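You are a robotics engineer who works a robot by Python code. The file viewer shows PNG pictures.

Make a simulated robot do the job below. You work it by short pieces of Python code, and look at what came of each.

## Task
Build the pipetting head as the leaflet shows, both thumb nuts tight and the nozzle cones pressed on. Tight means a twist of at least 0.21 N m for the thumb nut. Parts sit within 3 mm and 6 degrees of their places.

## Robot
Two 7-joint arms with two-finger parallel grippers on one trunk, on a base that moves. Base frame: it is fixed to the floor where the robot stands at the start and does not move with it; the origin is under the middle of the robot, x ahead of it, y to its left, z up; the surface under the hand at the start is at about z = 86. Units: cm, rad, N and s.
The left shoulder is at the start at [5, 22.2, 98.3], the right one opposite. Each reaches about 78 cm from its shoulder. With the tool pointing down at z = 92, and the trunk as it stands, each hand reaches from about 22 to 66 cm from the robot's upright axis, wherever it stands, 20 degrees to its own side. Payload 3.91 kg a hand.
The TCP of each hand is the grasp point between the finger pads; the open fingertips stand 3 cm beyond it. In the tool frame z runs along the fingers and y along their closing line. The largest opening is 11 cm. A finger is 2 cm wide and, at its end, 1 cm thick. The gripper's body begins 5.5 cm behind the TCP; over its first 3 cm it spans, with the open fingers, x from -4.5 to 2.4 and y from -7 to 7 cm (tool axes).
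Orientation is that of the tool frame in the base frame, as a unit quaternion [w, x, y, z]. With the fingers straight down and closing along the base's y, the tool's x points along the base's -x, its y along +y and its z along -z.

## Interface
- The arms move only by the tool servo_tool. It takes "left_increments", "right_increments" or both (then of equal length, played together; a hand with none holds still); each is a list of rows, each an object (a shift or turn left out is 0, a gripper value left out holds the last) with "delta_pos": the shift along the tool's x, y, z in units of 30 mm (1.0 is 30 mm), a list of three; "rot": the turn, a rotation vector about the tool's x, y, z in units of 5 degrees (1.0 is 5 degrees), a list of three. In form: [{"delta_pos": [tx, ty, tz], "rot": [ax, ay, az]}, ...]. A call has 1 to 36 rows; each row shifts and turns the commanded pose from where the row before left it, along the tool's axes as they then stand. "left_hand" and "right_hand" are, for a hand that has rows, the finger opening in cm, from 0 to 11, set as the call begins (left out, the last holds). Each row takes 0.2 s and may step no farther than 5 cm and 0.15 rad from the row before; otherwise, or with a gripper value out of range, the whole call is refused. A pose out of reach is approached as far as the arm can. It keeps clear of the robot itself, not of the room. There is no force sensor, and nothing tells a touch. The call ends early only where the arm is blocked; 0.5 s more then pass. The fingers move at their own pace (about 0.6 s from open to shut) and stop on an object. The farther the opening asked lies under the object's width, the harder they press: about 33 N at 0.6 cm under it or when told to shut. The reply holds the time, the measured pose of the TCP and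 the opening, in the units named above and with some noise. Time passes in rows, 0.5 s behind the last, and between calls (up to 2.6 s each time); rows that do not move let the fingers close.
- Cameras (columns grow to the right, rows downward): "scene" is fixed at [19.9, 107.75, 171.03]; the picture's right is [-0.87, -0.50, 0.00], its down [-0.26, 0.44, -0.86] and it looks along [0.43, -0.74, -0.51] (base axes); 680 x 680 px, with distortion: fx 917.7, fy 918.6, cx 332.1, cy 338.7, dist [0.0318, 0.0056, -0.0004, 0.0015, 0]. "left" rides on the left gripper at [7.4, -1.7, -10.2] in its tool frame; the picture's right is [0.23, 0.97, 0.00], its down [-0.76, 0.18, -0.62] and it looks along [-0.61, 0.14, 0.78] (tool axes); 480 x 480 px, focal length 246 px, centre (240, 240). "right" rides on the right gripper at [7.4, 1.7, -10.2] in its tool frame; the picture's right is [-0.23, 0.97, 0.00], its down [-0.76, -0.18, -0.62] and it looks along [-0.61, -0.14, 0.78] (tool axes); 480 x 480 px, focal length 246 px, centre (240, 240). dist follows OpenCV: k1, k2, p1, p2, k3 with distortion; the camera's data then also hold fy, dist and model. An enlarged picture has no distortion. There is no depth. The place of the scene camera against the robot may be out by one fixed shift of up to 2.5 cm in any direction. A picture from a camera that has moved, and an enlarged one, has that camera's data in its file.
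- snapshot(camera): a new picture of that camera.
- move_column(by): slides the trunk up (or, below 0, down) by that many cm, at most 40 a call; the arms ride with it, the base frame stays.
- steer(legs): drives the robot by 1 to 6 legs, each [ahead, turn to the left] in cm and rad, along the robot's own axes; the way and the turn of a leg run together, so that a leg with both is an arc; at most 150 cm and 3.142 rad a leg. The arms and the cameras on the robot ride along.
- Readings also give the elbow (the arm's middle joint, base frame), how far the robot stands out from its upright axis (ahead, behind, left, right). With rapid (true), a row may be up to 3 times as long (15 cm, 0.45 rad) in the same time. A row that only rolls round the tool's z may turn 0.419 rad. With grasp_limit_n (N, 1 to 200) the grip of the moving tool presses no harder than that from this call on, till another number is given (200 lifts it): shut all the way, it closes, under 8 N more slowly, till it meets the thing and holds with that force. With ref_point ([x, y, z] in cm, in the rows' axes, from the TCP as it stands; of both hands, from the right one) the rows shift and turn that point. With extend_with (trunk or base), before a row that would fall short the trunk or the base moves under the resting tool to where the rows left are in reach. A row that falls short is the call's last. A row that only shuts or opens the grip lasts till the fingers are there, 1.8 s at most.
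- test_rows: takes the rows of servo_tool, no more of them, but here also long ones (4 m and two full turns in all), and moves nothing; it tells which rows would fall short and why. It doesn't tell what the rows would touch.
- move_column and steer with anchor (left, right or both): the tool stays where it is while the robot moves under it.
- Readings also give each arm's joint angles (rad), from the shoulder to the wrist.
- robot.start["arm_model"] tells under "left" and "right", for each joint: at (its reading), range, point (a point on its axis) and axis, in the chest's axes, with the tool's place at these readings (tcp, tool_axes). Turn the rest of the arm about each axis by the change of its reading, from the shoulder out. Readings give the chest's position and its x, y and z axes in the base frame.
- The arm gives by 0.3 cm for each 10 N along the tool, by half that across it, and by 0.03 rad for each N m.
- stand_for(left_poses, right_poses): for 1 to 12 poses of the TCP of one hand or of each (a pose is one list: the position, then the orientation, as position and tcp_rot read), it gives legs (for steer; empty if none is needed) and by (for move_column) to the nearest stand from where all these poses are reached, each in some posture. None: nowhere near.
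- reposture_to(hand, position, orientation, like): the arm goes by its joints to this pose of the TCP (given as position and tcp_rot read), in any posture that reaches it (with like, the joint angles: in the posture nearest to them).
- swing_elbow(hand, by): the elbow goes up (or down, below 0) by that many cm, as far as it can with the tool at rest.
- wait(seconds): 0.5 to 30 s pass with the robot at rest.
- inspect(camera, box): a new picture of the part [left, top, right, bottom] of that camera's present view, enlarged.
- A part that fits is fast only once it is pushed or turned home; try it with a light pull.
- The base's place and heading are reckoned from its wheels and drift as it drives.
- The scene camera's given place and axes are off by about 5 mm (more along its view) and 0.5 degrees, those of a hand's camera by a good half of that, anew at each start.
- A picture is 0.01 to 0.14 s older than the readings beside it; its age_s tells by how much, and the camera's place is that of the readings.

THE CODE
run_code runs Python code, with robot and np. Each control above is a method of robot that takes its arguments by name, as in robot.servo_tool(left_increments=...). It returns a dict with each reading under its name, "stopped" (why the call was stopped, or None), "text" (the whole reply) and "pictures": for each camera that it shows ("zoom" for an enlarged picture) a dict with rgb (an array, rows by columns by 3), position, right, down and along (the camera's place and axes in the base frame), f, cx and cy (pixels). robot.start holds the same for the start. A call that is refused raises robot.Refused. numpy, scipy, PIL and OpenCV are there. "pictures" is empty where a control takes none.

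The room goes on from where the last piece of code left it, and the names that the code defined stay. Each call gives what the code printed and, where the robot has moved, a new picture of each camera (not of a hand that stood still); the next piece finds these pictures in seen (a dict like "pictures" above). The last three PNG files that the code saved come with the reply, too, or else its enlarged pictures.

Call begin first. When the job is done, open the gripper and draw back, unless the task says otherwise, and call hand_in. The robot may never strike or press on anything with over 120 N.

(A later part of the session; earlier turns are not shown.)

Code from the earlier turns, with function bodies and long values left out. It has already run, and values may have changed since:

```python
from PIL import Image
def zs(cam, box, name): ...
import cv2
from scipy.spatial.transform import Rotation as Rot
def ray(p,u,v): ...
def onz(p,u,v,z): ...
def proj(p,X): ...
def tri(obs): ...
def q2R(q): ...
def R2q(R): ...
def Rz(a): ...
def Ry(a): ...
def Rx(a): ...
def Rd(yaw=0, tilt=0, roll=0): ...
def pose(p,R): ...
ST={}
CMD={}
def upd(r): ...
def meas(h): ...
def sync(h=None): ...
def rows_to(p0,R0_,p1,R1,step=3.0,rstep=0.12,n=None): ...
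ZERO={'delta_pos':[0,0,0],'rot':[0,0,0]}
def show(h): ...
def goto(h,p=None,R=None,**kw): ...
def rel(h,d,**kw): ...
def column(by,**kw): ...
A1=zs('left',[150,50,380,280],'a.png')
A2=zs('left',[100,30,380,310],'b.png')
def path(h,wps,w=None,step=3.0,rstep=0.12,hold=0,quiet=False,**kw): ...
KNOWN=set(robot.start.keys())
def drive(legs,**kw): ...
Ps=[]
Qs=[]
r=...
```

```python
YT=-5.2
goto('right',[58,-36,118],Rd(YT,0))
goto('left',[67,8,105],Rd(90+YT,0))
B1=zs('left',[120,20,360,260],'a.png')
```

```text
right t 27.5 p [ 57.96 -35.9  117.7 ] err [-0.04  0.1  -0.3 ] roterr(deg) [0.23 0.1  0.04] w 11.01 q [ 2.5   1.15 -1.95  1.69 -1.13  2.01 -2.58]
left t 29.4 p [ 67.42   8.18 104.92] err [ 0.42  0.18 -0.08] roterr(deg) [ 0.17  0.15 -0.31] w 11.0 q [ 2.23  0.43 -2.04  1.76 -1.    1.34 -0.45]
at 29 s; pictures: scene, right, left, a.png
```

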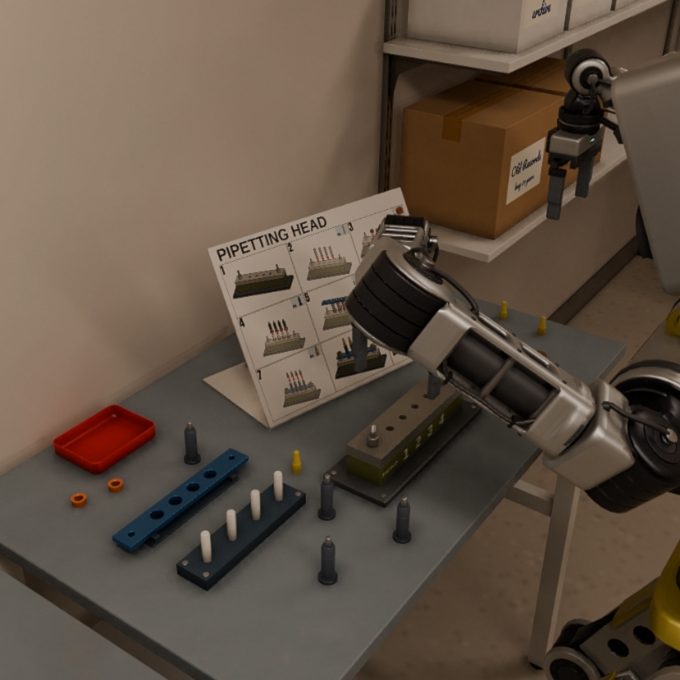

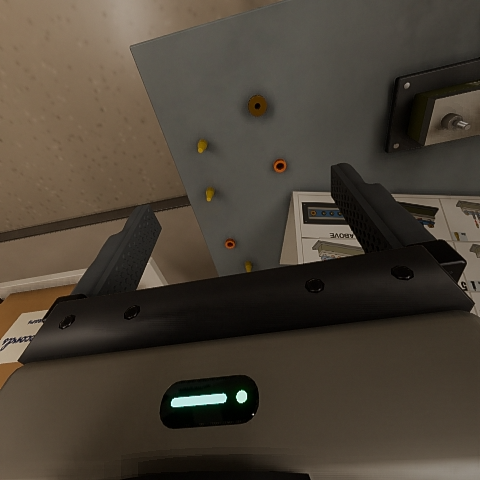

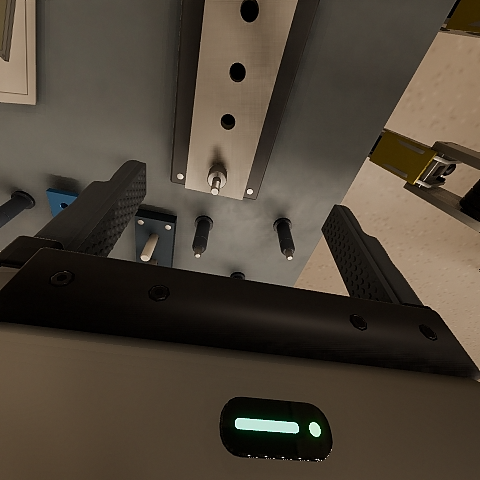

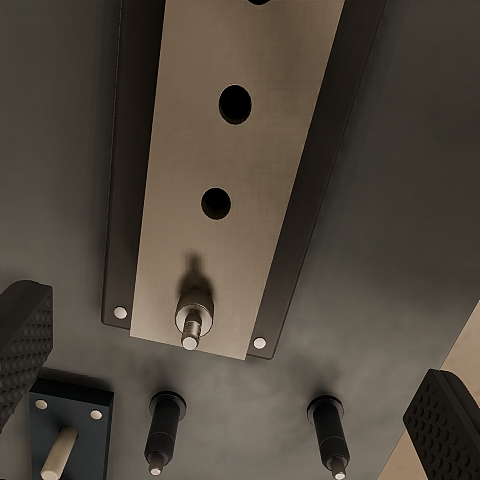

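```python
rel('left',[0,0,0],hold=2)
rel('left',[0,-8,0])
rel('left',[0,0,0],hold=2)
for d in [[0.1,0,0],[0.1,0,0],[0.1,0,0],[-0.1,0,0],[-0.1,0,0],[-0.1,0,0],[0,0.1,0],[0,0.1,0],[0,-0.1,0],[0,-0.1,0],[0,0,0.1],[0,0,-0.1]]:
    rel('left',d)
B2=zs('left',[100,0,380,280],'a.png')
```

```text
left t 30.2 p [ 67.41   8.18 104.9 ] err [ 0.41  0.18 -0.1 ] roterr(deg) [ 0.17  0.15 -0.31] w 11.0 q [ 2.23  0.43 -2.05  1.76 -1.01  1.34 -0.45]
left t 31.3 p [ 67.06  -0.1  104.75] err [ 0.06 -0.1  -0.25] roterr(deg) [ 0.33  0.15 -0.31] w 11.0 q [ 2.18  0.18 -1.99  1.57 -0.96  1.34 -0.38]
left t 32.0 p [ 67.    -0.04 104.79] err [ 0.   -0.04 -0.21] roterr(deg) [ 0.08  0.08 -0.31] w 11.0 q [ 2.17  0.18 -1.98  1.57 -0.96  1.33 -0.38]
left t 32.5 p [ 67.18  -0.04 104.85] err [ 0.08 -0.04 -0.15] roterr(deg) [ 0.17  0.15 -0.31] w 11.0 q [ 2.17  0.18 -1.98  1.56 -0.96  1.34 -0.39]
left t 32.8 p [ 67.18  -0.04 104.87] err [-0.02 -0.04 -0.13] roterr(deg) [ 0.08  0.08 -0.31] w 11.0 q [ 2.18  0.18 -1.98  1.56 -0.96  1.34 -0.39]
left t 33.2 p [ 67.12   0.06 104.96] err [-0.18  0.06 -0.04] roterr(deg) [ 0.08  0.08 -0.31] w 11.0 q [ 2.17  0.18 -1.98  1.56 -0.96  1.34 -0.39]
left t 33.7 p [ 67.18   0.07 104.99] err [-0.02  0.07 -0.01] roterr(deg) [ 0.17  0.15 -0.31] w 11.0 q [ 2.18  0.18 -1.98  1.57 -0.96  1.34 -0.39]
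left t 34.4 p [ 66.96   0.11 104.97] err [-0.14  0.11 -0.03] roterr(deg) [ 0.08  0.08 -0.31] w 11.0 q [ 2.18  0.18 -1.98  1.57 -0.96  1.34 -0.38]
left t 34.8 p [ 66.96   0.12 104.87] err [-0.04  0.12 -0.13] roterr(deg) [ 0.17  0.15 -0.31] w 11.0 q [ 2.18  0.18 -1.98  1.57 -0.96  1.34 -0.38]
left t 35.4 p [ 66.87   0.19 104.85] err [-0.13  0.09 -0.15] roterr(deg) [ 0.08  0.08 -0.31] w 11.0 q [ 2.18  0.19 -1.98  1.58 -0.96  1.34 -0.38]
left t 35.9 p [ 66.97   0.37 104.9 ] err [-0.03  0.17 -0.1 ] roterr(deg) [ 0.08  0.08 -0.31] w 11.0 q [ 2.18  0.19 -1.98  1.58 -0.96  1.34 -0.38]
left t 36.3 p [ 66.99   0.32 105.  ] err [-0.01  0.22  0.  ] roterr(deg) [ 0.08  0.08 -0.31] w 11.0 q [ 2.18  0.19 -1.98  1.58 -0.96  1.34 -0.38]
left t 36.8 p [ 66.87   0.21 104.9 ] err [-0.13  0.21 -0.1 ] roterr(deg) [ 0.25  0.07 -0.31] w 11.0 q [ 2.18  0.18 -1.98  1.57 -0.96  1.34 -0.38]
left t 37.3 p [ 66.88   0.09 105.05] err [-0.12  0.09 -0.05] roterr(deg) [ 0.17  0.15 -0.31] w 11.0 q [ 2.18  0.18 -1.98  1.57 -0.96  1.34 -0.38]
left t 37.8 p [ 66.79   0.17 104.9 ] err [-0.21  0.17 -0.1 ] roterr(deg) [ 0.08  0.08 -0.31] w 11.0 q [ 2.18  0.18 -1.98  1.57 -0.96  1.34 -0.38]
at 38 s; pictures: scene, left, a.png
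```

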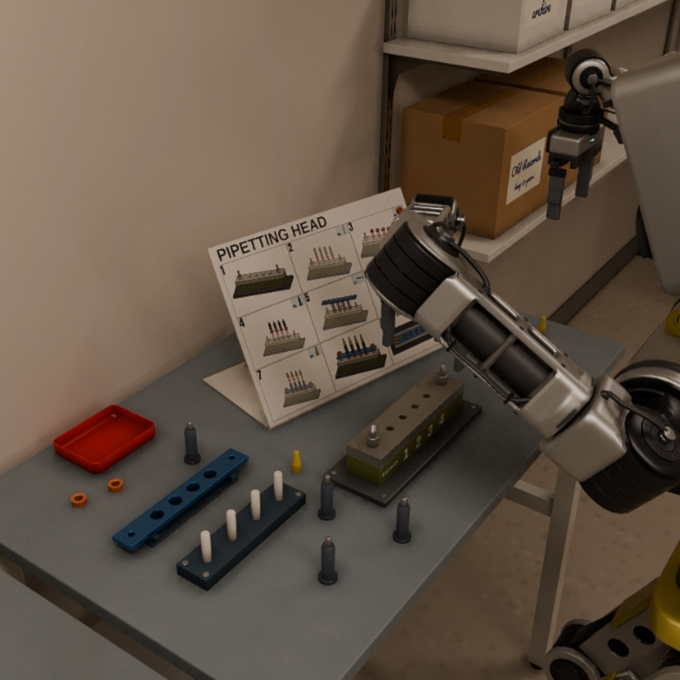

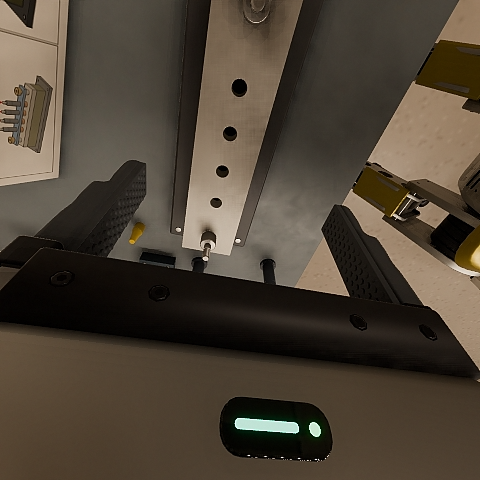

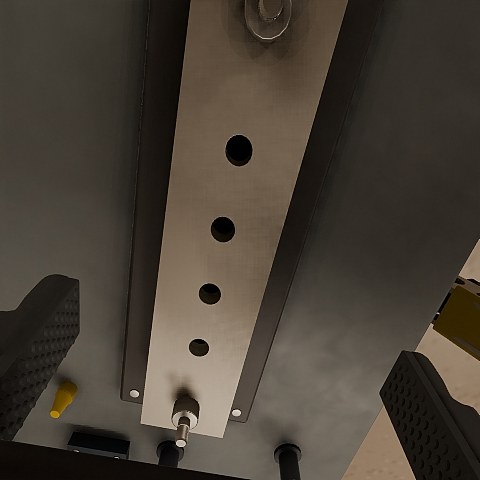

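```python
from scipy import ndimage as ndi
from scipy.optimize import least_squares
def zoom(cam,box):
    box=[int(round(b)) for b in box]
    return robot.inspect(camera=cam,box=box)['pictures']['zoom']
def gray(p): return p['rgb'].astype(float).mean(2)
def blob(p,uv,rad,dark=True,img=None,frac=0.5):
    """subpixel contour of the blob near uv; returns ellipse centre, contour"""
    g=gray(p) if img is None else img
    g=ndi.gaussian_filter(g,0.7)
    u,v=uv;H,W=g.shape
    c=np.array([u,v],float)-0.5
    for it in range(4):
        ang=np.linspace(0,2*np.pi,48,endpoint=False);rs=np.arange(0,rad*1.9,0.25)
        pts=[]
        for a in ang:
            xs=c[0]+rs*np.cos(a);ys=c[1]+rs*np.sin(a)
            if xs.min()<0 or ys.min()<0 or xs.max()>W-1 or ys.max()>H-1: continue
            pr=ndi.map_coordinates(g,[ys,xs],order=1)
            d=np.gradient(pr)*(1 if dark else -1)
            d[:int(rad*0.3*4)]=0
            k=int(np.argmax(d))
            lo,hi=max(k-5,0),min(k+6,len(d))
            ww=np.clip(d[lo:hi],0,None)**2
            if ww.sum()<=0: continue
            rr=(rs[lo:hi]*ww).sum()/ww.sum()
            pts.append(c+rr*np.array([np.cos(a),np.sin(a)]))
        if len(pts)<24: return None
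        pts=np.array(pts,np.float32);keep=np.ones(len(pts),bool)
        for j in range(4):
            (cx,cy),(a_,b_),th=cv2.fitEllipse(pts[keep]);t=np.radians(th)
            q=(pts-[cx,cy])@np.array([[np.cos(t),-np.sin(t)],[np.sin(t),np.cos(t)]])
            e=(np.sqrt((q[:,0]/(a_/2))**2+(q[:,1]/(b_/2))**2)-1)*(a_+b_)/4
            keep=np.abs(e)<=max(0.4,2.5*np.median(np.abs(e)))
        c=np.array([cx,cy])
    return dict(c=c+0.5,pts=pts[keep]+0.5,ab=(a_,b_),n=int(keep.sum()),rms=float(np.sqrt(np.mean(e[keep]**2))))
h2=[blob(B2,uv,12)for uv in [(199,348),(210,294),(223,229),(239,150)]]
h1=[blob(B1,uv,17)for uv in [(216,204),(235,104)]]
for b in h2+h1: print(b['c'],b['ab'],b['n'],b['rms'])
for i in range(2): print(tri([(B1,*h1[i]['c']),(B2,*h2[i]['c'])]))
zt=tri([(B1,*h1[1]['c']),(B2,*h2[1]['c'])])[0][2]
HOLES=np.array([onz(B2,*b['c'],zt) for b in h2]);print(HOLES)
def holes_now():
    p=zoom('left',[100,0,380,280])
    H=np.array([onz(p,*blob(p,proj(p,X),12)['c'],zt) for X in HOLES])
    return p,H
for d in [[0,0,0],[0.1,0,0],[0.1,0,0],[0.1,0,0],[-0.1,0,0],[-0.1,0,0],[-0.1,0,0],[0,0.1,0],[0,0.1,0],[0,-0.1,0],[0,-0.1,0],[0,0,0],[0,0,0]]:
    rel('left',d,quiet=True)
    p,H=holes_now()
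    dH=(H-HOLES).mean(0)
    print('cmd',CMD['left'][0],'read',meas('left')[0],'cam',p['position'],'true cam',p['position']-dH,'dH',dH[:2],'spread',np.linalg.norm(H[0]-H[3]).round(3))
```

```text
[198.955 347.753] (17.294017791748047, 20.2435302734375) 48 0.06867667413773945
[209.846 294.081] (20.582624435424805, 22.258562088012695) 48 0.06289310477608187
[222.921 229.634] (23.98583221435547, 25.4271183013916) 48 0.07620174792956749
[238.999 150.697] (26.716840744018555, 31.181745529174805) 48 0.08699769433349948
[216.031 203.835] (29.324230194091797, 31.759765625) 48 0.08226552850037244
[235.139 104.897] (32.696102142333984, 39.44386672973633) 48 0.09874767649562471
(array([68.682,  6.262, 91.949]), [0.008215968700337842, 0.008215968700365327])
(array([68.309,  2.59 , 92.035]), [0.00914758009892647, 0.009147580098939671])
[[68.688  6.211 92.035]
 [68.319  2.59  92.035]
 [67.949 -1.033 92.035]
 [67.576 -4.662 92.035]]
cmd [ 67.   0. 105.] read [ 66.79   0.17 104.88] cam [ 67.9   -7.46 115.23] true cam [ 67.892  -7.47  115.23 ] dH [0.008 0.01 ] spread 10.953
cmd [ 67.1   0.  105. ] read [ 67.01   0.13 104.91] cam [ 68.01  -7.38 115.27] true cam [ 67.887  -7.448 115.27 ] dH [0.123 0.068] spread 10.961
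cmd [ 67.2   0.  105. ] read [ 67.2    0.16 104.87] cam [ 68.12  -7.34 115.31] true cam [ 68.029  -7.417 115.31 ] dH [0.091 0.077] spread 10.983
cmd [ 67.3   0.  105. ] read [ 67.18   0.05 105.  ] cam [ 68.16  -7.32 115.35] true cam [ 68.124  -7.406 115.35 ] dH [0.036 0.086] spread 11.001
cmd [ 67.2   0.  105. ] read [ 67.17   0.05 105.  ] cam [ 68.15  -7.33 115.36] true cam [ 68.144  -7.478 115.36 ] dH [0.006 0.148] spread 11.01
cmd [ 67.1   0.  105. ] read [ 66.98   0.32 104.94] cam [ 68.01  -7.37 115.26] true cam [ 68.056  -7.448 115.26 ] dH [-0.046  0.078] spread 10.973
cmd [ 67.   0. 105.] read [ 66.95   0.36 105.03] cam [ 67.88  -7.32 115.23] true cam [ 67.959  -7.369 115.23 ] dH [-0.079  0.049] spread 10.947
cmd [ 67.    0.1 105. ] read [ 66.87   0.29 105.09] cam [ 67.82  -7.28 115.28] true cam [ 67.928  -7.332 115.28 ] dH [-0.108  0.052] spread 10.973
cmd [ 67.    0.2 105. ] read [ 66.85   0.33 105.1 ] cam [ 67.86  -7.09 115.4 ] true cam [ 67.818  -7.243 115.4  ] dH [0.042 0.153] spread 11.0
cmd [ 67.    0.1 105. ] read [ 66.95   0.29 105.1 ] cam [ 67.9   -7.33 115.38] true cam [ 67.816  -7.259 115.38 ] dH [ 0.084 -0.071] spread 10.989
cmd [ 67.   0. 105.] read [ 66.83   0.17 104.93] cam [ 67.78  -7.27 115.38] true cam [ 67.831  -7.37  115.38 ] dH [-0.051  0.1  ] spread 10.999
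cmd [ 67.   0. 105.] read [ 66.82   0.16 104.94] cam [ 67.77  -7.27 115.4 ] true cam [ 67.754  -7.424 115.4  ] dH [0.016 0.154] spread 11.005
cmd [ 67.   0. 105.] read [ 66.82   0.16 104.95] cam [ 67.77  -7.27 115.4 ] true cam [ 67.751  -7.423 115.4  ] dH [0.019 0.153] spread 11.002
at 43 s; pictures: scene, 093_zoom.png, 095_zoom.png, 097_zoom.png
```

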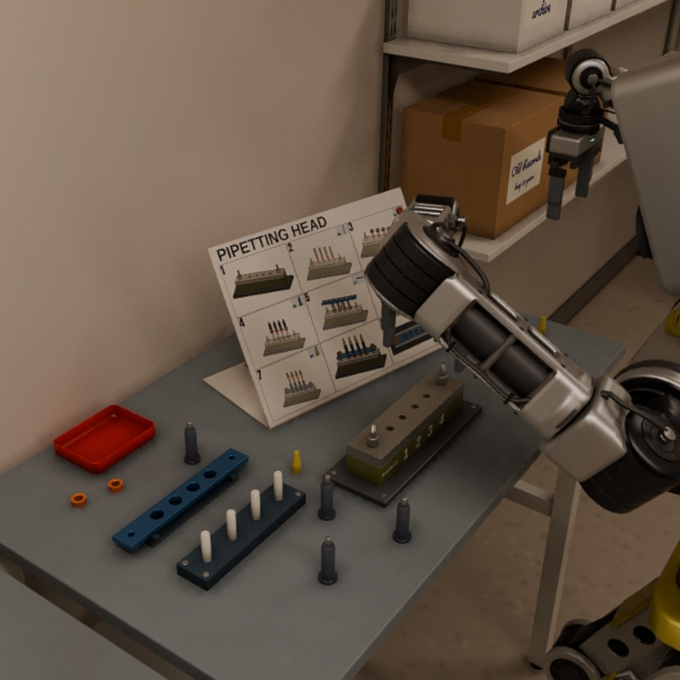

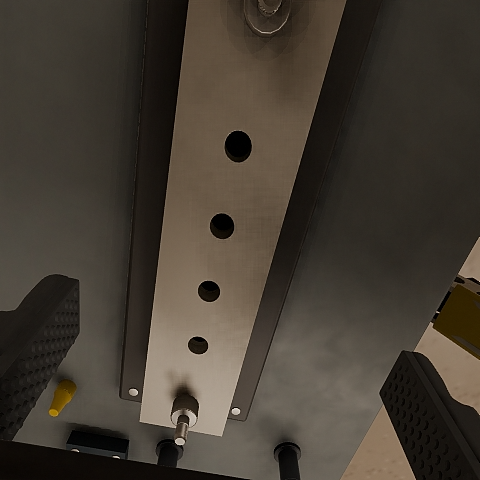

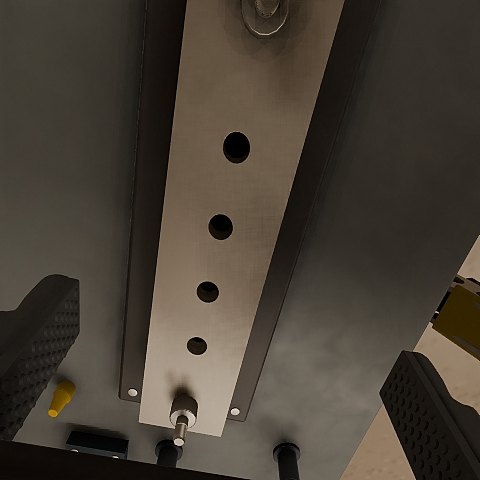

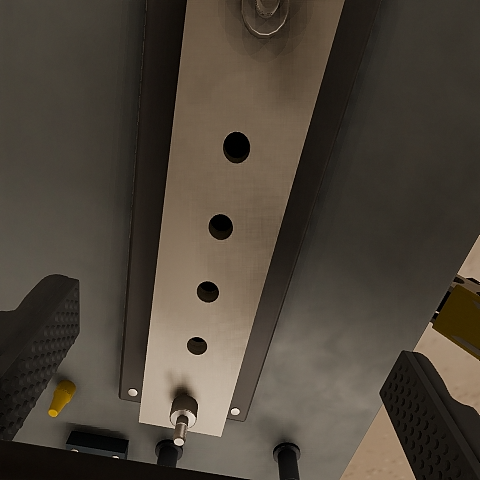

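```python
for b in h2:
    Q=np.array([onz(B2,*q,zt) for q in b['pts']]);c=Q.mean(0);print('hole dia',2*np.linalg.norm(Q-c,axis=1).mean())
rv1=[blob(B1,uv,6,dark=False) for uv in [(120,313),(260,343)]]
rv2=[blob(B2,uv,5,dark=False) for uv in [(134,394),(236,412)]]
RV=[tri([(B1,*a['c']),(B2,*b['c'])]) for a,b in zip(rv1,rv2)];print(RV)
C0=HOLES.mean(0)
RV=[r[0] for r in RV]
RV+= [np.array([2*C0[0]-r[0],2*C0[1]-r[1],r[2]]) for r in RV[::-1]]
FEAT=np.vstack([HOLES,RV]);print(FEAT)
def test(h,wps):
    p,R=CMD[h];rows=[]
    for p1,R1 in wps:
        rows+=rows_to(p,R,np.array(p1,float),R1,n=1);p,R=np.array(p1,float),R1
    r=robot.test_rows(**{h+'_increments':rows});print(r['text'])
cal=[(85,0,0,13),(85,15,0,15),(85,-15,10,15),(40,0,-12,14),(-5,0,0,13),(-5,18,0,17),(-5,-10,12,15),(60,0,0,18),(130,0,10,14),(175,0,0,13),(175,-18,0,15),(220,0,0,16),(265,0,0,13),(265,15,-10,15),(265,-15,0,15)]
wps=[(C0-d*Rd(y,t,ro)[:,2],Rd(y,t,ro)) for y,t,ro,d in cal]
test('left',wps)
```

```text
hole dia 1.2593167068657998
hole dia 1.2644198924324745
hole dia 1.2645240948672587
hole dia 1.2613122003877795
[(array([73.902, 14.4  , 86.81 ]), [0.0045723591296009, 0.004572359129590316]), (array([65.153, 15.286, 86.852]), [0.02103309007225515, 0.021033090072244826])]
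[[ 68.688   6.211  92.035]
 [ 68.319   2.59   92.035]
 [ 67.949  -1.033  92.035]
 [ 67.576  -4.662  92.035]
 [ 73.902  14.4    86.81 ]
 [ 65.153  15.286  86.852]
 [ 71.113 -13.733  86.852]
 [ 62.364 -12.847  86.81 ]]
every row is in reach
at 43 s; pictures: scene
```

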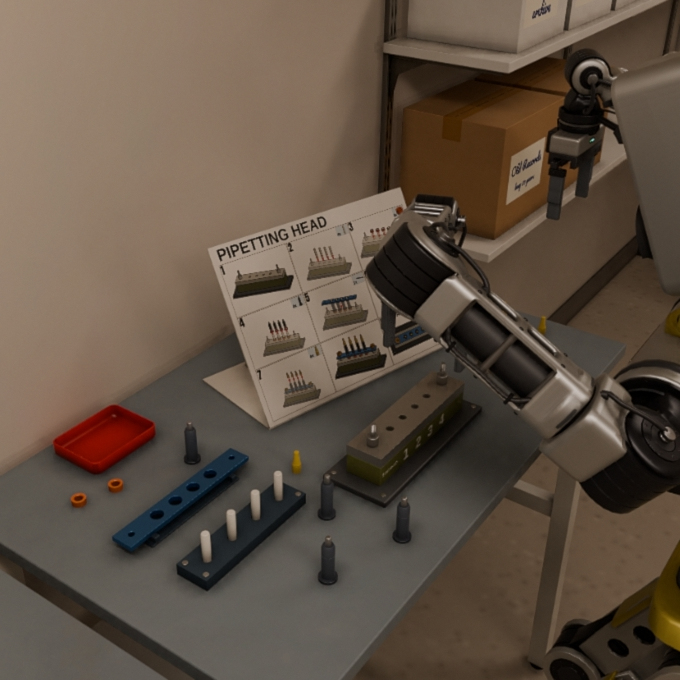

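```python
FRAD=np.array([0.63]*4+[0.3]*4)
def visible(p,X,margin=0.6):
    return True
def feat_obs(h,idx=range(8),FE=None,tolcm=0.7):
    FE=FEAT if FE is None else FE
    s=robot.snapshot(camera=h)['pictures'][h]
    out=[]
    for i in idx:
        X=FE[i]
        if (X-s['position'])@s['along']<3: continue
        u,v=proj(s,X)
        if not(15<u<465 and 15<v<270): continue
        x0=min(max(u-40,0),400);y0=min(max(v-40,0),400)
        z=zoom(h,[round(x0),round(y0),round(x0)+80,round(y0)+80])
        dep=(X-z['position'])@z['along'];rad=FRAD[i]*z['f']/dep
        uv=proj(z,X)
        # coarse search
        g=gray(z);k=ndi.gaussian_filter(g,rad*0.5)-ndi.gaussian_filter(g,rad*1.3)
        if i<4:k=-k
        yy,xx=np.mgrid[:480,:480];m=(xx-uv[0])**2+(yy-uv[1])**2<(tolcm*z['f']/dep)**2
        if not m.any(): continue
        k[~m]=-1e9;vv,uu=np.unravel_index(np.argmax(k),k.shape)
        b=blob(z,(uu,vv),rad,dark=i<4)
        if b is None or b['n']<40 or b['rms']>0.5: continue
        Q=np.array([onz(z,*q,X[2]) for q in b['pts']])
        cc=fitcirc(Q[:,:2])
        if abs(cc[2]-FRAD[i])>0.09 or cc[3]>0.02: continue
        uv=proj(z,[cc[0],cc[1],X[2]])
        out.append((i,(uv[0]-z['cx'])/z['f'],(uv[1]-z['cy'])/z['f'],cc[2]))
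    s2={k:v for k,v in s.items() if k!='rgb'}
    return dict(cam=s2,obs=out,tcp=meas(h),cmd=CMD[h])
def fitcirc(Q):
    A=np.c_[2*Q,np.ones(len(Q))];s=np.linalg.lstsq(A,(Q**2).sum(1),rcond=None)[0]
    r=np.sqrt(s[2]+s[0]**2+s[1]**2);e=np.linalg.norm(Q-s[:2],axis=1)-r
    return s[0],s[1],r,float(np.sqrt(np.mean(e**2)))
CALL=[]
for p1,R1 in wps:
    goto('left',p1,R1,hold=3,quiet=True)
    o=feat_obs('left');CALL.append(o);print([(a[0],round(a[3],3)) for a in o['obs']],meas('left')[0]-p1)
Image.fromarray(robot.snapshot(camera='left')['pictures']['left']['rgb'][:8,:8]).save('a.png')
```

```text
[(0, np.float64(0.641)), (1, np.float64(0.641)), (2, np.float64(0.639)), (3, np.float64(0.64)), (4, np.float64(0.37))] [ 0.017  0.294 -0.135]
[(0, np.float64(0.642)), (1, np.float64(0.643)), (2, np.float64(0.643)), (3, np.float64(0.643)), (4, np.float64(0.372))] [-0.075 -0.109 -0.054]
[(0, np.float64(0.643)), (1, np.float64(0.643)), (2, np.float64(0.642)), (3, np.float64(0.643)), (4, np.float64(0.37))] [-0.241 -0.038 -0.014]
[(0, np.float64(0.638)), (1, np.float64(0.637)), (2, np.float64(0.635)), (3, np.float64(0.636))] [-0.132  0.154  0.001]
[(0, np.float64(0.639)), (1, np.float64(0.637)), (2, np.float64(0.636)), (3, np.float64(0.636)), (7, np.float64(0.388))] [0.107 0.054 0.165]
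[(0, np.float64(0.632)), (1, np.float64(0.631)), (2, np.float64(0.63)), (3, np.float64(0.63)), (5, np.float64(0.38)), (7, np.float64(0.386))] [-0.09   0.186  0.027]
[(0, np.float64(0.641)), (1, np.float64(0.64)), (2, np.float64(0.638)), (3, np.float64(0.635)), (6, np.float64(0.387)), (7, np.float64(0.386))] [-0.119 -0.027 -0.094]
[(0, np.float64(0.638)), (1, np.float64(0.637)), (2, np.float64(0.636)), (3, np.float64(0.636)), (4, np.float64(0.37)), (5, np.float64(0.367))] [-0.093  0.074 -0.015]
[(0, np.float64(0.641)), (1, np.float64(0.64)), (2, np.float64(0.639)), (3, np.float64(0.64)), (4, np.float64(0.365))] [-0.145  0.131 -0.112]
[(0, np.float64(0.643)), (1, np.float64(0.641)), (2, np.float64(0.64)), (3, np.float64(0.642)), (4, np.float64(0.367)), (6, np.float64(0.385))] [-0.093 -0.046 -0.115]
[(0, np.float64(0.643)), (1, np.float64(0.642)), (2, np.float64(0.641)), (3, np.float64(0.642)), (4, np.float64(0.376)), (5, np.float64(0.372)), (6, np.float64(0.39)), (7, np.float64(0.387))] [-0.065 -0.04   0.079]
[(0, np.float64(0.64)), (1, np.float64(0.639)), (2, np.float64(0.639)), (3, np.float64(0.639)), (6, np.float64(0.386))] [-0.253  0.144  0.035]
[(0, np.float64(0.64)), (1, np.float64(0.638)), (2, np.float64(0.637)), (3, np.float64(0.638)), (7, np.float64(0.385))] [-0.173  0.084  0.005]
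[(0, np.float64(0.639)), (1, np.float64(0.64)), (2, np.float64(0.639)), (3, np.float64(0.64)), (6, np.float64(0.387))] [-0.041  0.042 -0.254]
[(0, np.float64(0.644)), (1, np.float64(0.642)), (2, np.float64(0.64)), (3, np.float64(0.639)), (7, np.float64(0.384))] [-0.235  0.041 -0.214]
at 71 s; pictures: scene, left, a.png
```

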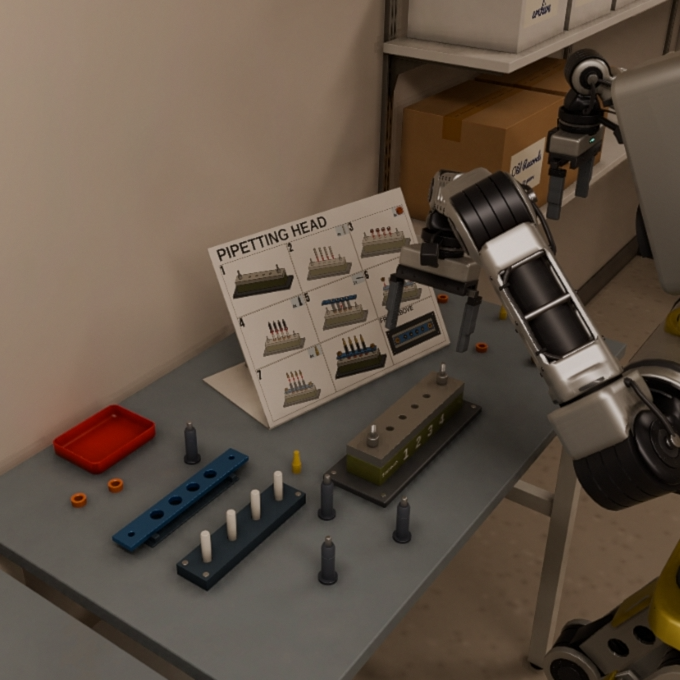

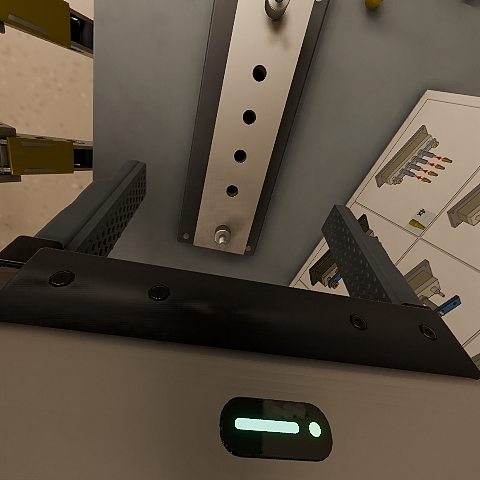

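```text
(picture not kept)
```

```python
def camR(p): 
    M=np.array([p['right'],p['down'],p['along']],float).T
    U,_,Vt=np.linalg.svd(M);return U@Vt
def nominal(CAL):
    Rs=Rot.from_matrix([o['tcp'][1].T@camR(o['cam']) for o in CAL]);Rm=Rs.mean()
    ts=np.array([o['tcp'][1].T@(o['cam']['position']-o['tcp'][0]) for o in CAL])
    print('nominal t',ts.mean(0),ts.std(0),'rot scatter',np.degrees((Rs*Rm.inv()).as_rotvec()).std(0));print(Rm.as_matrix().T)
    return Rm.as_matrix(),ts.mean(0)
def bundle(CAL,Rn,tn,F0,fixF=False,sp=0.05,sr=0.001):
    N=len(CAL)
    Rt=[camR(o['cam'])@Rn.T for o in CAL]
    pt=[0.5*(o['tcp'][0]+o['cam']['position']-R@tn) for o,R in zip(CAL,Rt)]
    def un(x): return x[:3],x[3:6],x[6:30].reshape(8,3),x[30:30+3*N].reshape(N,3),x[30+3*N:30+6*N].reshape(N,3)
    def res(x,parts=False):
        dr,dt,dF,dp,dq=un(x);Rc=Rn@Rot.from_rotvec(dr).as_matrix();tc=tn+dt;out=[]
        F=F0+(dF if not fixF else dF[0])
        for j,o in enumerate(CAL):
            R=Rot.from_rotvec(dq[j]).as_matrix()@Rt[j];c=pt[j]+dp[j]+R@tc;Rw=R@Rc
            for i,a,b,_ in o['obs']:
                X=Rw.T@(F[i]-c);s=0.00015 if i<4 else 0.0004
                out+=[(X[0]/X[2]-a)/s,(X[1]/X[2]-b)/s]
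        if parts: return np.array(out)
        return np.r_[out,dp.ravel()/sp,dq.ravel()/sr,dt/0.3,dr/0.008,dF.ravel()/2]
    s=least_squares(res,np.zeros(30+6*N),x_scale=np.r_[[.001]*3,[.1]*(27+3*N),[.001]*(3*N)],loss='soft_l1',f_scale=2)
    dr,dt,dF,dp,dq=un(s.x)
    cov=np.linalg.inv(s.jac.T@s.jac);sd=np.sqrt(np.diag(cov))
    print('dr deg',np.degrees(dr),'+-',np.degrees(sd[:3]),'dt',dt,'+-',sd[3:6]);print('img rms',np.sqrt(np.mean(res(s.x,True)**2)),'dp sd',dp.std(0),'dq sd deg',np.degrees(dq.std(0)))
    print('true-cmd',np.array([pt[j]+dp[j]-o['cmd'][0] for j,o in enumerate(CAL)]).round(2))
    return Rn@Rot.from_rotvec(dr).as_matrix(),tn+dt,F0+(dF if not fixF else dF[0])
NOM={};MNT={}
NOM['left']=nominal(CALL)
Rc,tc,F=bundle(CALL,*NOM['left'],FEAT);MNT['left']=(Rc,tc);print(tc);print(F);print(np.linalg.norm(np.diff(F[:4],axis=0),axis=1))
```

```text
nominal t [  7.367  -1.697 -10.344] [0.092 0.075 0.108] rot scatter [0.071 0.096 0.099]
[[ 0.227  0.974  0.   ]
 [-0.762  0.178 -0.623]
 [-0.607  0.141  0.782]]
dr deg [-0.092 -0.18  -0.077] +- [0.035 0.078 0.1  ] dt [-0.222 -0.015  0.155] +- [0.059 0.027 0.2  ]
img rms 0.20843487922334147 dp sd [0.046 0.03  0.05 ] dq sd deg [0.016 0.019 0.062]
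true-cmd [[-0.04  0.23 -0.05]
 [-0.06 -0.   -0.15]
 [-0.11  0.05  0.01]
 [-0.06  0.13 -0.01]
 [ 0.02  0.06 -0.05]
 [-0.07  0.13  0.09]
 [-0.12  0.01 -0.11]
 [-0.18  0.01 -0.05]
 [-0.17  0.11 -0.12]
 [-0.16  0.    0.  ]
 [-0.03 -0.05  0.02]
 [-0.23  0.11  0.01]
 [-0.14  0.06 -0.04]
 [-0.11  0.07 -0.12]
 [-0.1   0.08 -0.13]]
[  7.145  -1.713 -10.189]
[[ 68.819   6.432  92.127]
 [ 68.45    2.831  92.134]
 [ 68.08   -0.767  92.139]
 [ 67.71   -4.363  92.145]
 [ 73.982  14.407  87.181]
 [ 65.372  15.286  87.185]
 [ 71.151 -13.191  87.238]
 [ 62.56  -12.304  87.251]]
[3.619 3.617 3.616]
at 71 s; pictures: none, as the robot has not moved
```

```python
FEAT=F.copy();HOLES=F[:4].copy();C0=HOLES.mean(0)
YB=np.degrees(np.arctan2(*(HOLES[0]-HOLES[3])[[1,0]]))-90;print('block yaw',YB)
def toolcam(p,h):
    """picture with the camera placed in the tool frame"""
    q=dict(p);Rc,tc=MNT[h];q['position']=tc.copy();q['right'],q['down'],q['along']=Rc.T;return q
goto('left',C0+[0,5,12],Rd(270+YB),w=6,hold=3)
FL={}
FL[6]=(zs('left',[150,130,310,290],'a.png'),ST['left_grip_width'])
goto('left',w=2,hold=5)
FL[2]=(zs('left',[190,150,290,250],'b.png'),ST['left_grip_width'])
goto('left',w=0.5,hold=5)
FL[0]=(zs('left',[190,150,290,250],'c.png'),ST['left_grip_width'])
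for k,(z,w) in FL.items():
    q=toolcam(z,'left');print(k,w,[proj(q,[sx,sy*w/2,3]).round(1).tolist() for sy in(-1,1) for sx in (1,-1)])
```

```text
block yaw -5.864305082942806
left t 72.6 p [ 68.19   6.2  103.76] err [-0.075  0.167 -0.376] roterr(deg) [ 0.    0.   -0.21] w 5.98 q [ 2.39  0.23 -2.32  1.7  -0.74  1.12  2.52]
left t 74.2 p [ 68.19   6.2  103.77] err [-0.075  0.167 -0.366] roterr(deg) [ 0.    0.   -0.21] w 1.97 q [ 2.39  0.23 -2.32  1.7  -0.74  1.13  2.52]
left t 75.8 p [ 68.19   6.2  103.77] err [-0.075  0.167 -0.366] roterr(deg) [ 0.    0.   -0.21] w 0.56 q [ 2.39  0.23 -2.32  1.7  -0.74  1.13  2.52]
6 5.98 [[132.4, 128.5], [121.4, 219.1], [432.4, 193.5], [399.0, 274.4]]
2 1.97 [[187.1, 145.8], [156.5, 285.3], [345.1, 180.1], [302.7, 314.4]]
0 0.56 [[244.3, 158.2], [209.4, 295.8], [289.2, 168.0], [251.0, 304.1]]
at 76 s; pictures: scene, left, a.png, b.png, c.png
```

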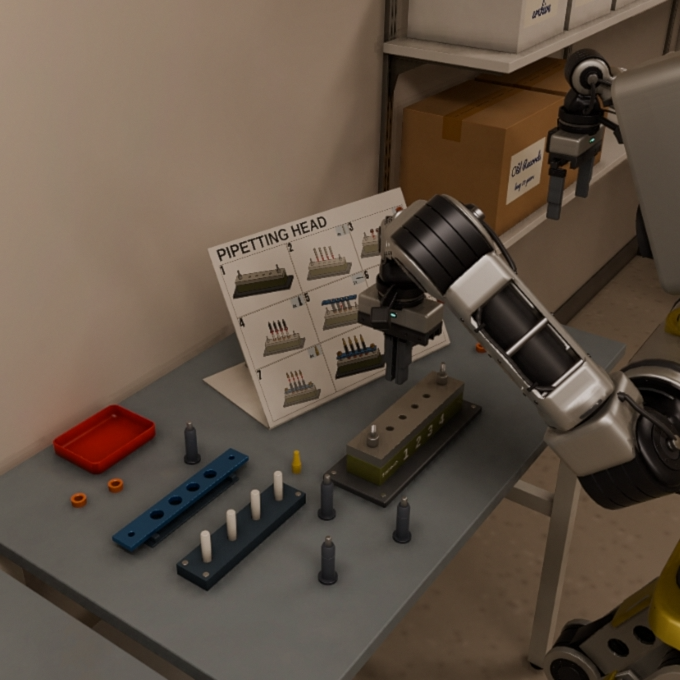

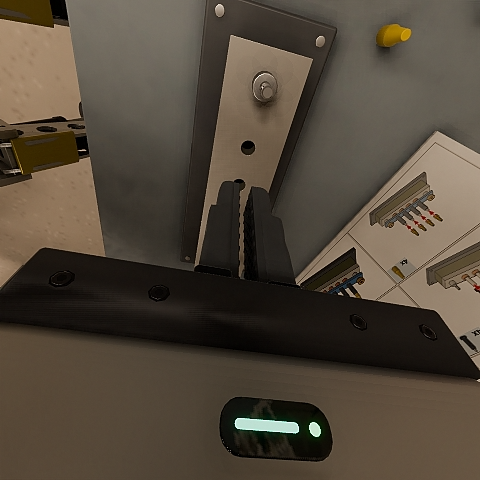

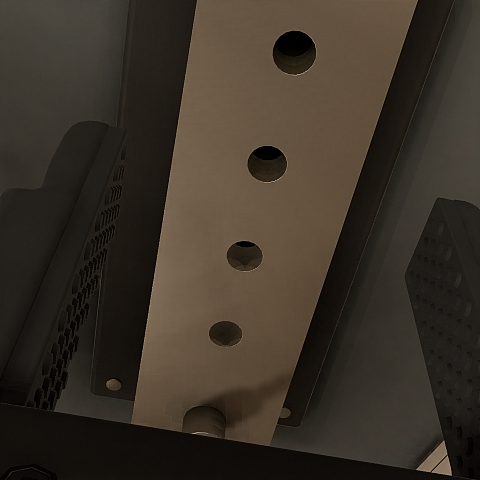

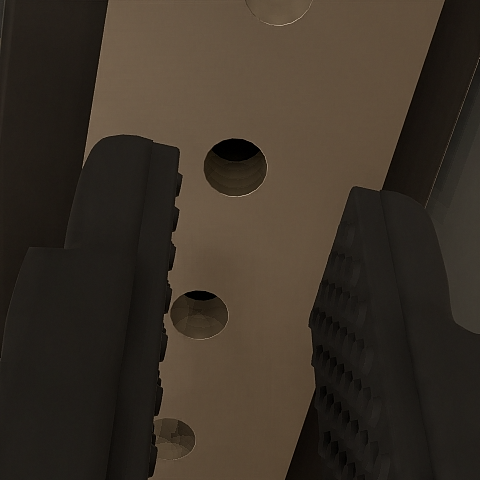

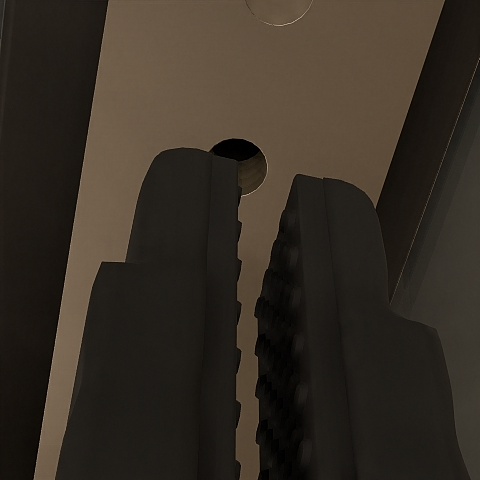

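```python
def fix(p,h):
    """picture with the calibrated camera mount"""
    q=dict(p);Rn,tn=NOM[h];Rc,tc=MNT[h]
    Rt=camR(p)@Rn.T
    pt=np.array(p['position'])-Rt@tn
    pt=0.5*(pt+meas(h)[0]) if np.linalg.norm(pt-meas(h)[0])<0.6 else pt
    q['position']=pt+Rt@tc;q['right'],q['down'],q['along']=(Rt@Rc).T;q['Rt']=Rt;q['pt']=pt;q['h']=h;return q
def Z(h,box,name=None):
    p=zoom(h,box)
    if h!='scene': p=fix(p,h)
    if name: Image.fromarray(p['rgb']).save(name)
    return p
def snap(h):
    p=robot.snapshot(camera=h)['pictures'][h]
    return fix(p,h) if h!='scene' else p
def Zat(h,X,size=80,name=None):
    s=snap(h);u,v=proj(s,X);W=s['rgb'].shape[0]
    x0=int(min(max(u-size/2,0),W-size));y0=int(min(max(v-size/2,0),W-size))
    return Z(h,[x0,y0,x0+size,y0+size],name)
path('left',[([70,12,108],Rd(175)),([78,24,104],Rd(90+YB))],w=6,hold=2)
K1=Z('left',[130,10,370,250],'a.png')
goto('left',[76,32,103],Rd(YB,10),hold=2,w=11)
K2=Z('left',[100,0,380,280],'b.png')
```

```text
left t 81.7 p [ 78.    24.19 103.81] err [ 0.    0.19 -0.19] roterr(deg) [-0.25 -0.07 -0.3 ] w 6.0 q [ 2.    0.75 -1.92  1.45 -1.25  1.57 -0.94]
left t 85.1 p [ 75.88  32.13 103.  ] err [-0.12  0.13  0.  ] roterr(deg) [-0.05  0.01 -0.12] w 10.98 q [ 2.02  1.08 -1.88  1.7  -1.45  1.48 -2.55]
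at 85 s; pictures: scene, left, a.png, b.png
```

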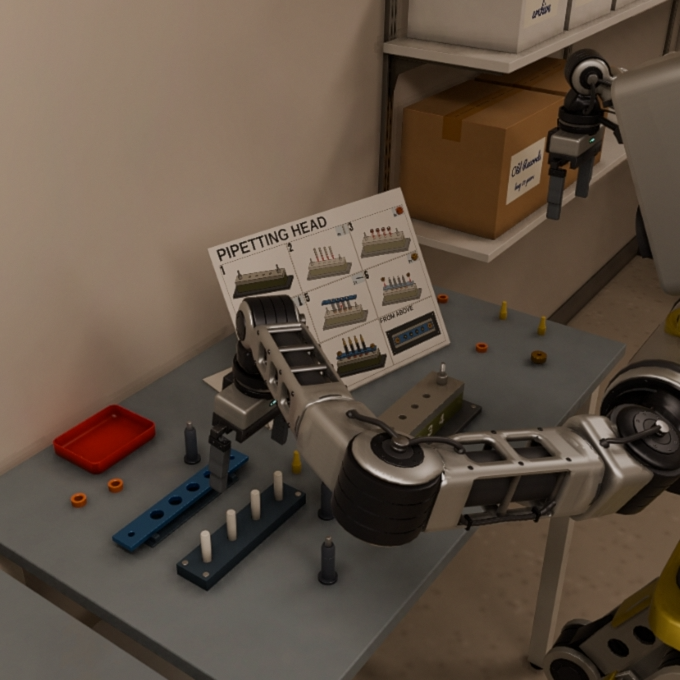

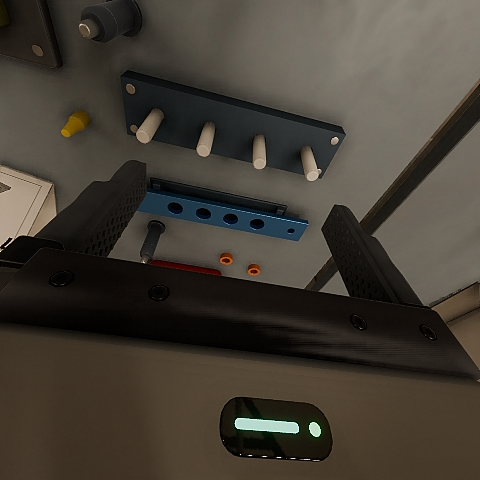

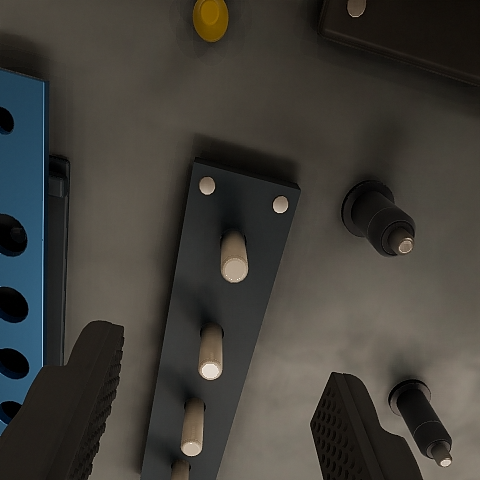

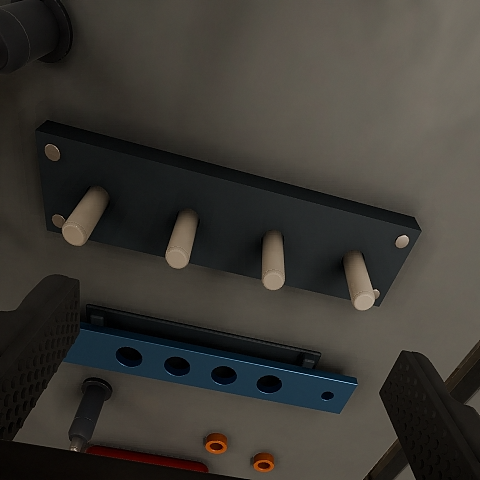

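```python
for a,b in [((235,269),(73,234)),((210,370),(177,258)),((191,449),(274,281)),((207,185),(53,152)),((280,204),(53,152)),((207,185),(58,220))]:
    print(tri([(K1,*a),(K2,*b)]))
from scipy.spatial import ConvexHull
def basis(ax):
    ax=np.array(ax,float);ax=ax/np.linalg.norm(ax);e1=np.cross([0,1,0],ax);e1/=np.linalg.norm(e1);return np.c_[e1,np.cross(ax,e1),ax]
def contour(p,P,prof,ax=(0,0,1),circles=(),zr=None,sp=5,sil=True):
    """outline samples of a solid of revolution; prof=[(z,r),...]; returns local 3D points and 2D normals"""
    B=basis(ax);P=np.array(P,float);t=np.linspace(0,2*np.pi,180,endpoint=False)
    segs=[]
    for (z0,r0),(z1,r1) in zip(prof[:-1],prof[1:]):
        if abs(z1-z0)<1e-6: continue
        L=np.vstack([np.c_[r0*np.cos(t),r0*np.sin(t),np.full_like(t,z0)],np.c_[r1*np.cos(t),r1*np.sin(t),np.full_like(t,z1)]])
        uv=proj(p,P+L@B.T);hl=ConvexHull(uv);segs.append((L,uv,hl))
    Ls=[];Ns=[]
    for k,(L,uv,hl) in enumerate(segs if sil else []):
        v=hl.vertices;acc=0
        for a,b in zip(v,np.roll(v,-1)):
            d=uv[b]-uv[a];l=np.linalg.norm(d)
            if l<1e-9: continue
            n=np.array([d[1],-d[0]])/l
            while acc<l:
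                X=L[a]+(L[b]-L[a])*acc/l;acc+=sp
                q=proj(p,P+B@X)
                if any(j!=k and (s[2].equations[:,:2]@q+s[2].equations[:,2]).max()<-0.15 for j,s in enumerate(segs)): continue
                Ls.append(X);Ns.append(n)
            acc-=l
    for z,r in circles:
        rp=r*p['f']/((P+B[:,2]*z-p['position'])@p['along']);tt=np.linspace(0,2*np.pi,max(12,int(2*np.pi*rp/sp)),endpoint=False)
        L=np.c_[r*np.cos(tt),r*np.sin(tt),np.full_like(tt,z)];uv=proj(p,P+L@B.T);d=np.roll(uv,-1,0)-np.roll(uv,1,0);n=np.c_[d[:,1],-d[:,0]];n/=np.linalg.norm(n,axis=1)[:,None]
        for X,nn,q in zip(L,n,uv):
            Xw=P+B@X;Xw2=Xw+0.02*(p['position']-Xw)
            # hidden behind higher parts of the solid?
            hid=False
            for (z0,r0),(z1,r1),s in zip([a for a,b in zip(prof[:-1],prof[1:]) if abs(a[0]-b[0])>1e-6],[b for a,b in zip(prof[:-1],prof[1:]) if abs(a[0]-b[0])>1e-6],segs):
                if min(z0,z1)>=z-1e-6 and (s[2].equations[:,:2]@q+s[2].equations[:,2]).max()<-0.7: hid=True
            if not hid: Ls.append(X);Ns.append(nn)
    Ls=np.array(Ls);Ns=np.array(Ns)
    if zr is not None:
        m=(Ls[:,2]>=zr[0]-1e-6)&(Ls[:,2]<=zr[1]+1e-6);Ls=Ls[m];Ns=Ns[m]
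    return Ls,Ns
def fimg(p):
    if 'F' not in p: p['F']=np.stack([ndi.gaussian_filter(np.sqrt(p['rgb'][...,c].astype(float)+4)*16,0.8) for c in range(3)])
    return p['F']
def edges(p,uv,N,rng):
    F=fimg(p);s=np.arange(-rng-1,rng+1.01,0.5);T=np.c_[-N[:,1],N[:,0]]
    pr=0
    for o in(-1.5,0,1.5):
        xy=uv[:,None,:]+o*T[:,None,:]+s[None,:,None]*N[:,None,:]-0.5
        pr=pr+np.stack([ndi.map_coordinates(F[c],[xy[...,1],xy[...,0]],order=1,mode='nearest') for c in range(3)],-1)/3
    g=np.linalg.norm(np.gradient(pr,axis=1),axis=2)*2
    gw=g*np.exp(-0.5*(s/(rng*0.9))**2);gw[:,:2]=0;gw[:,-2:]=0
    k=np.argmax(gw,1);k=np.clip(k,1,len(s)-2);i=np.arange(len(k))
    a,b,c=g[i,k-1],g[i,k],g[i,k+1];den=a-2*b+c
    off=np.where(den<-1e-6,0.5*(a-c)/np.where(den<-1e-6,den,-1),0).clip(-1,1)
    H,W=F.shape[1:];ok=(uv[:,0]>3)&(uv[:,0]<W-3)&(uv[:,1]>3)&(uv[:,1]<H-3)&(b>1.5)
    return s[k]+off*0.5,ok,b
def fit(pics,P,prof,ax=(0,0,1),free='xy',circles=(),zr=None,rngs=(12,8,5,3,3),mask=None,sil=True,verbose=True,prior=None):
    """free: x y z shifts, a b tilts, r radius offset"""
    if isinstance(pics,dict): pics=[pics]
    P=np.array(P,float);ax=np.array(ax,float);dr=0
    for rng in rngs:
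        D=[]
        for p in pics:
            L,N=contour(p,P,[(z,r+dr) for z,r in prof],ax,circles,zr,sil=sil)
            uv=proj(p,P+L@basis(ax).T);o,ok,st=edges(p,uv,N,rng)
            if mask is not None: ok&=mask(p,P+L@basis(ax).T,uv)
            D.append((p,L[ok],N[ok],(uv+o[:,None]*N)[ok],np.sqrt(np.minimum(st[ok],8)/8)))
        def un(x):
            d=dict(zip(free,x));return P+[d.get('x',0),d.get('y',0),d.get('z',0)],ax+[d.get('a',0),d.get('b',0),0],d.get('r',0)
        def res(x):
            P_,a_,r_=un(x);B=basis(a_);o=[]
            for p,L,N,E,w in D:
                if len(L)<2: continue
                L2=L.copy();L2[:,:2]*=(1+r_/np.linalg.norm(L[:,:2],axis=1))[:,None]
                o.append(((proj(p,P_+L2@B.T)-E)*N).sum(1)*w)
            return np.concatenate(o+[x*0.5])
        s=least_squares(res,np.zeros(len(free)),loss='cauchy',f_scale=max(0.7,rng/4))
        P,ax,r_=un(s.x);dr+=r_
    e=res(s.x*0+s.x) if False else s.fun
    if verbose: print('fit',P,'tilt deg',np.degrees(ax[:2]/ax[2]).round(2),'dr %.3f n %d inl %.2f med %.2f'%(dr,len(e),np.mean(np.abs(e)<1),np.median(np.abs(e))))
    return P,ax,dr
def draw(p,items,name,sc=1.5,gain=1.5):
    im=np.clip(255*(p['rgb']/255.)**(1/gain),0,255).astype(np.uint8)
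    im=cv2.resize(im,None,fx=sc,fy=sc,interpolation=cv2.INTER_CUBIC)
    for it in items:
        P,prof=it[0],it[1];ax=it[2] if len(it)>2 else (0,0,1);ci=it[3] if len(it)>3 else ()
        L,N=contour(p,P,prof,ax,ci,sp=6)
        for q in np.atleast_2d(proj(p,np.array(P)+L@basis(ax).T)): cv2.circle(im,(int((q[0]*sc-0.5)*16),int((q[1]*sc-0.5)*16)),14,(0,255,0),-1,cv2.LINE_AA,4)
    if name: Image.fromarray(im).save(name)
    return im
K3=Zat('left',[79.5,29.5,90.5],100,'a.png')
```

```text
(array([77.512, 23.603, 92.207]), [0.02635097380301554, 0.02635097380300297])
(array([78.065, 28.618, 92.149]), [0.02373353520211763, 0.02373353520214003])
(array([78.6  , 33.635, 92.167]), [0.012393138945921114, 0.012393138945912204])
(array([77.904, 21.019, 84.734]), [1.4442347140338623, 1.4442347140338707])
(array([75.521, 21.632, 87.902]), [0.026793042464097503, 0.026793042464062753])
(array([79.069, 21.224, 87.986]), [0.04935691807486038, 0.04935691807489487])
at 85 s; pictures: a.png
```

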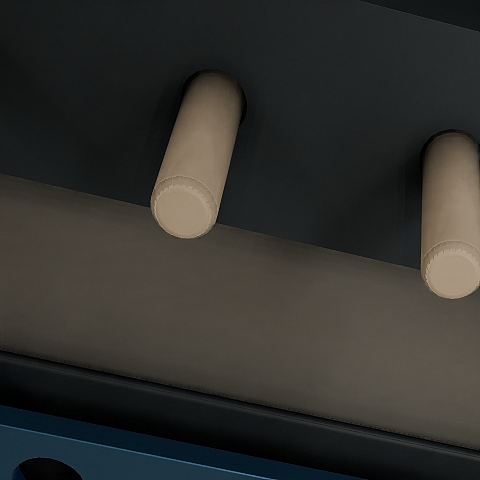

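```python
PIST=[(-4.0,0.6),(-0.2,0.6),(0,0.48)]
PP=[]
for P in [(77.512,23.603,92.2),(78.065,28.618,92.15),(78.6,33.635,92.17)]:
    PP.append(fit([K1,K2],P,PIST,free='xyzrab',zr=(-3.9,0),rngs=(5,3,3)))
PP.append(fit([K2],(79.15,38.65,92.17),PIST,free='xy',zr=(-3.9,0),rngs=(5,3,3)))
f=fit([K3,K1],PP[1][0],PIST,free='xyzrab',zr=(-3.9,0),rngs=(5,3,3))
_=draw(K3,[(f[0],[(z,r+f[2]) for z,r in PIST],f[1])],'a.png')
_=draw(K1,[(f[0],[(z,r+f[2]) for z,r in PIST],f[1]) for f in PP],'b.png')
```

```text
fit [77.539 23.637 92.314] tilt deg [-0.25  0.71] dr -0.009 n 67 inl 1.00 med 0.12
fit [78.052 28.61  92.295] tilt deg [-0.44  0.29] dr -0.011 n 64 inl 0.97 med 0.12
fit [78.588 33.611 92.253] tilt deg [0.02 0.54] dr -0.010 n 61 inl 0.98 med 0.10
fit [79.15  38.609 92.17 ] tilt deg [0. 0.] dr 0.000 n 31 inl 0.90 med 0.10
fit [78.05  28.606 92.287] tilt deg [-0.71  0.26] dr -0.002 n 115 inl 0.99 med 0.11
at 85 s; pictures: a.png, b.png
```

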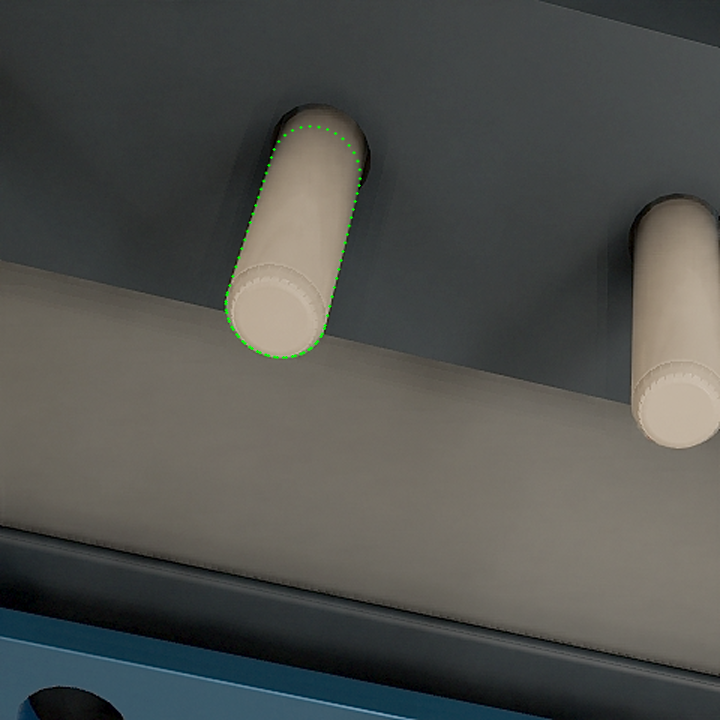

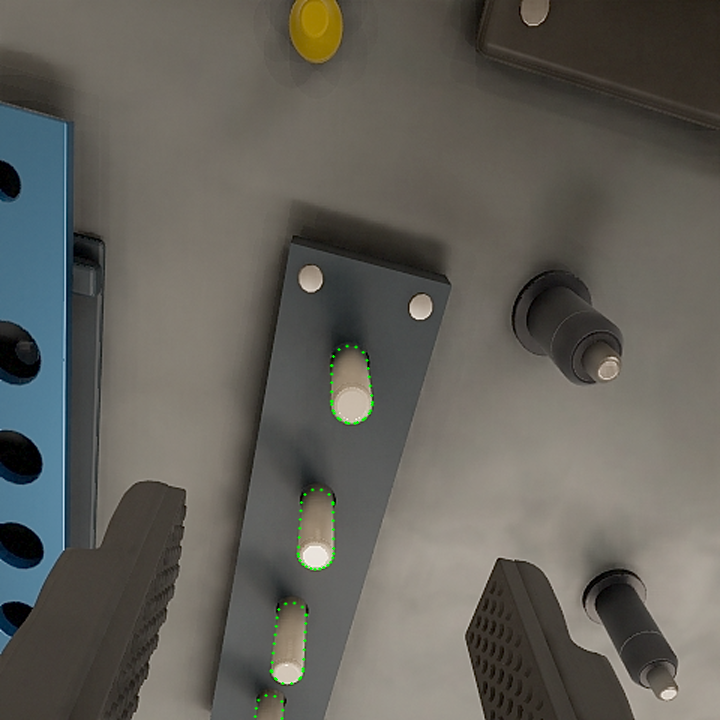

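```python
FRAD=np.array([0.635]*4+[0.375]*4)
goto('left',[74,34,106],Rd(40,0))
calr=[(-y-11,t,-ro,d) for y,t,ro,d in cal]
wpr=[(C0-d*Rd(y,t,ro)[:,2],Rd(y,t,ro)) for y,t,ro,d in calr]
test('right',[([66,-15,110],Rd(-50))]+wpr)
```

```text
left t 86.9 p [ 73.93  34.07 105.83] err [-0.07  0.07 -0.17] roterr(deg) [-0.22 -0.08  0.24] w 10.98 q [ 2.1   1.05 -1.92  1.59 -1.31  1.69 -1.83]
every row is in reach
at 87 s; pictures: scene, left
```

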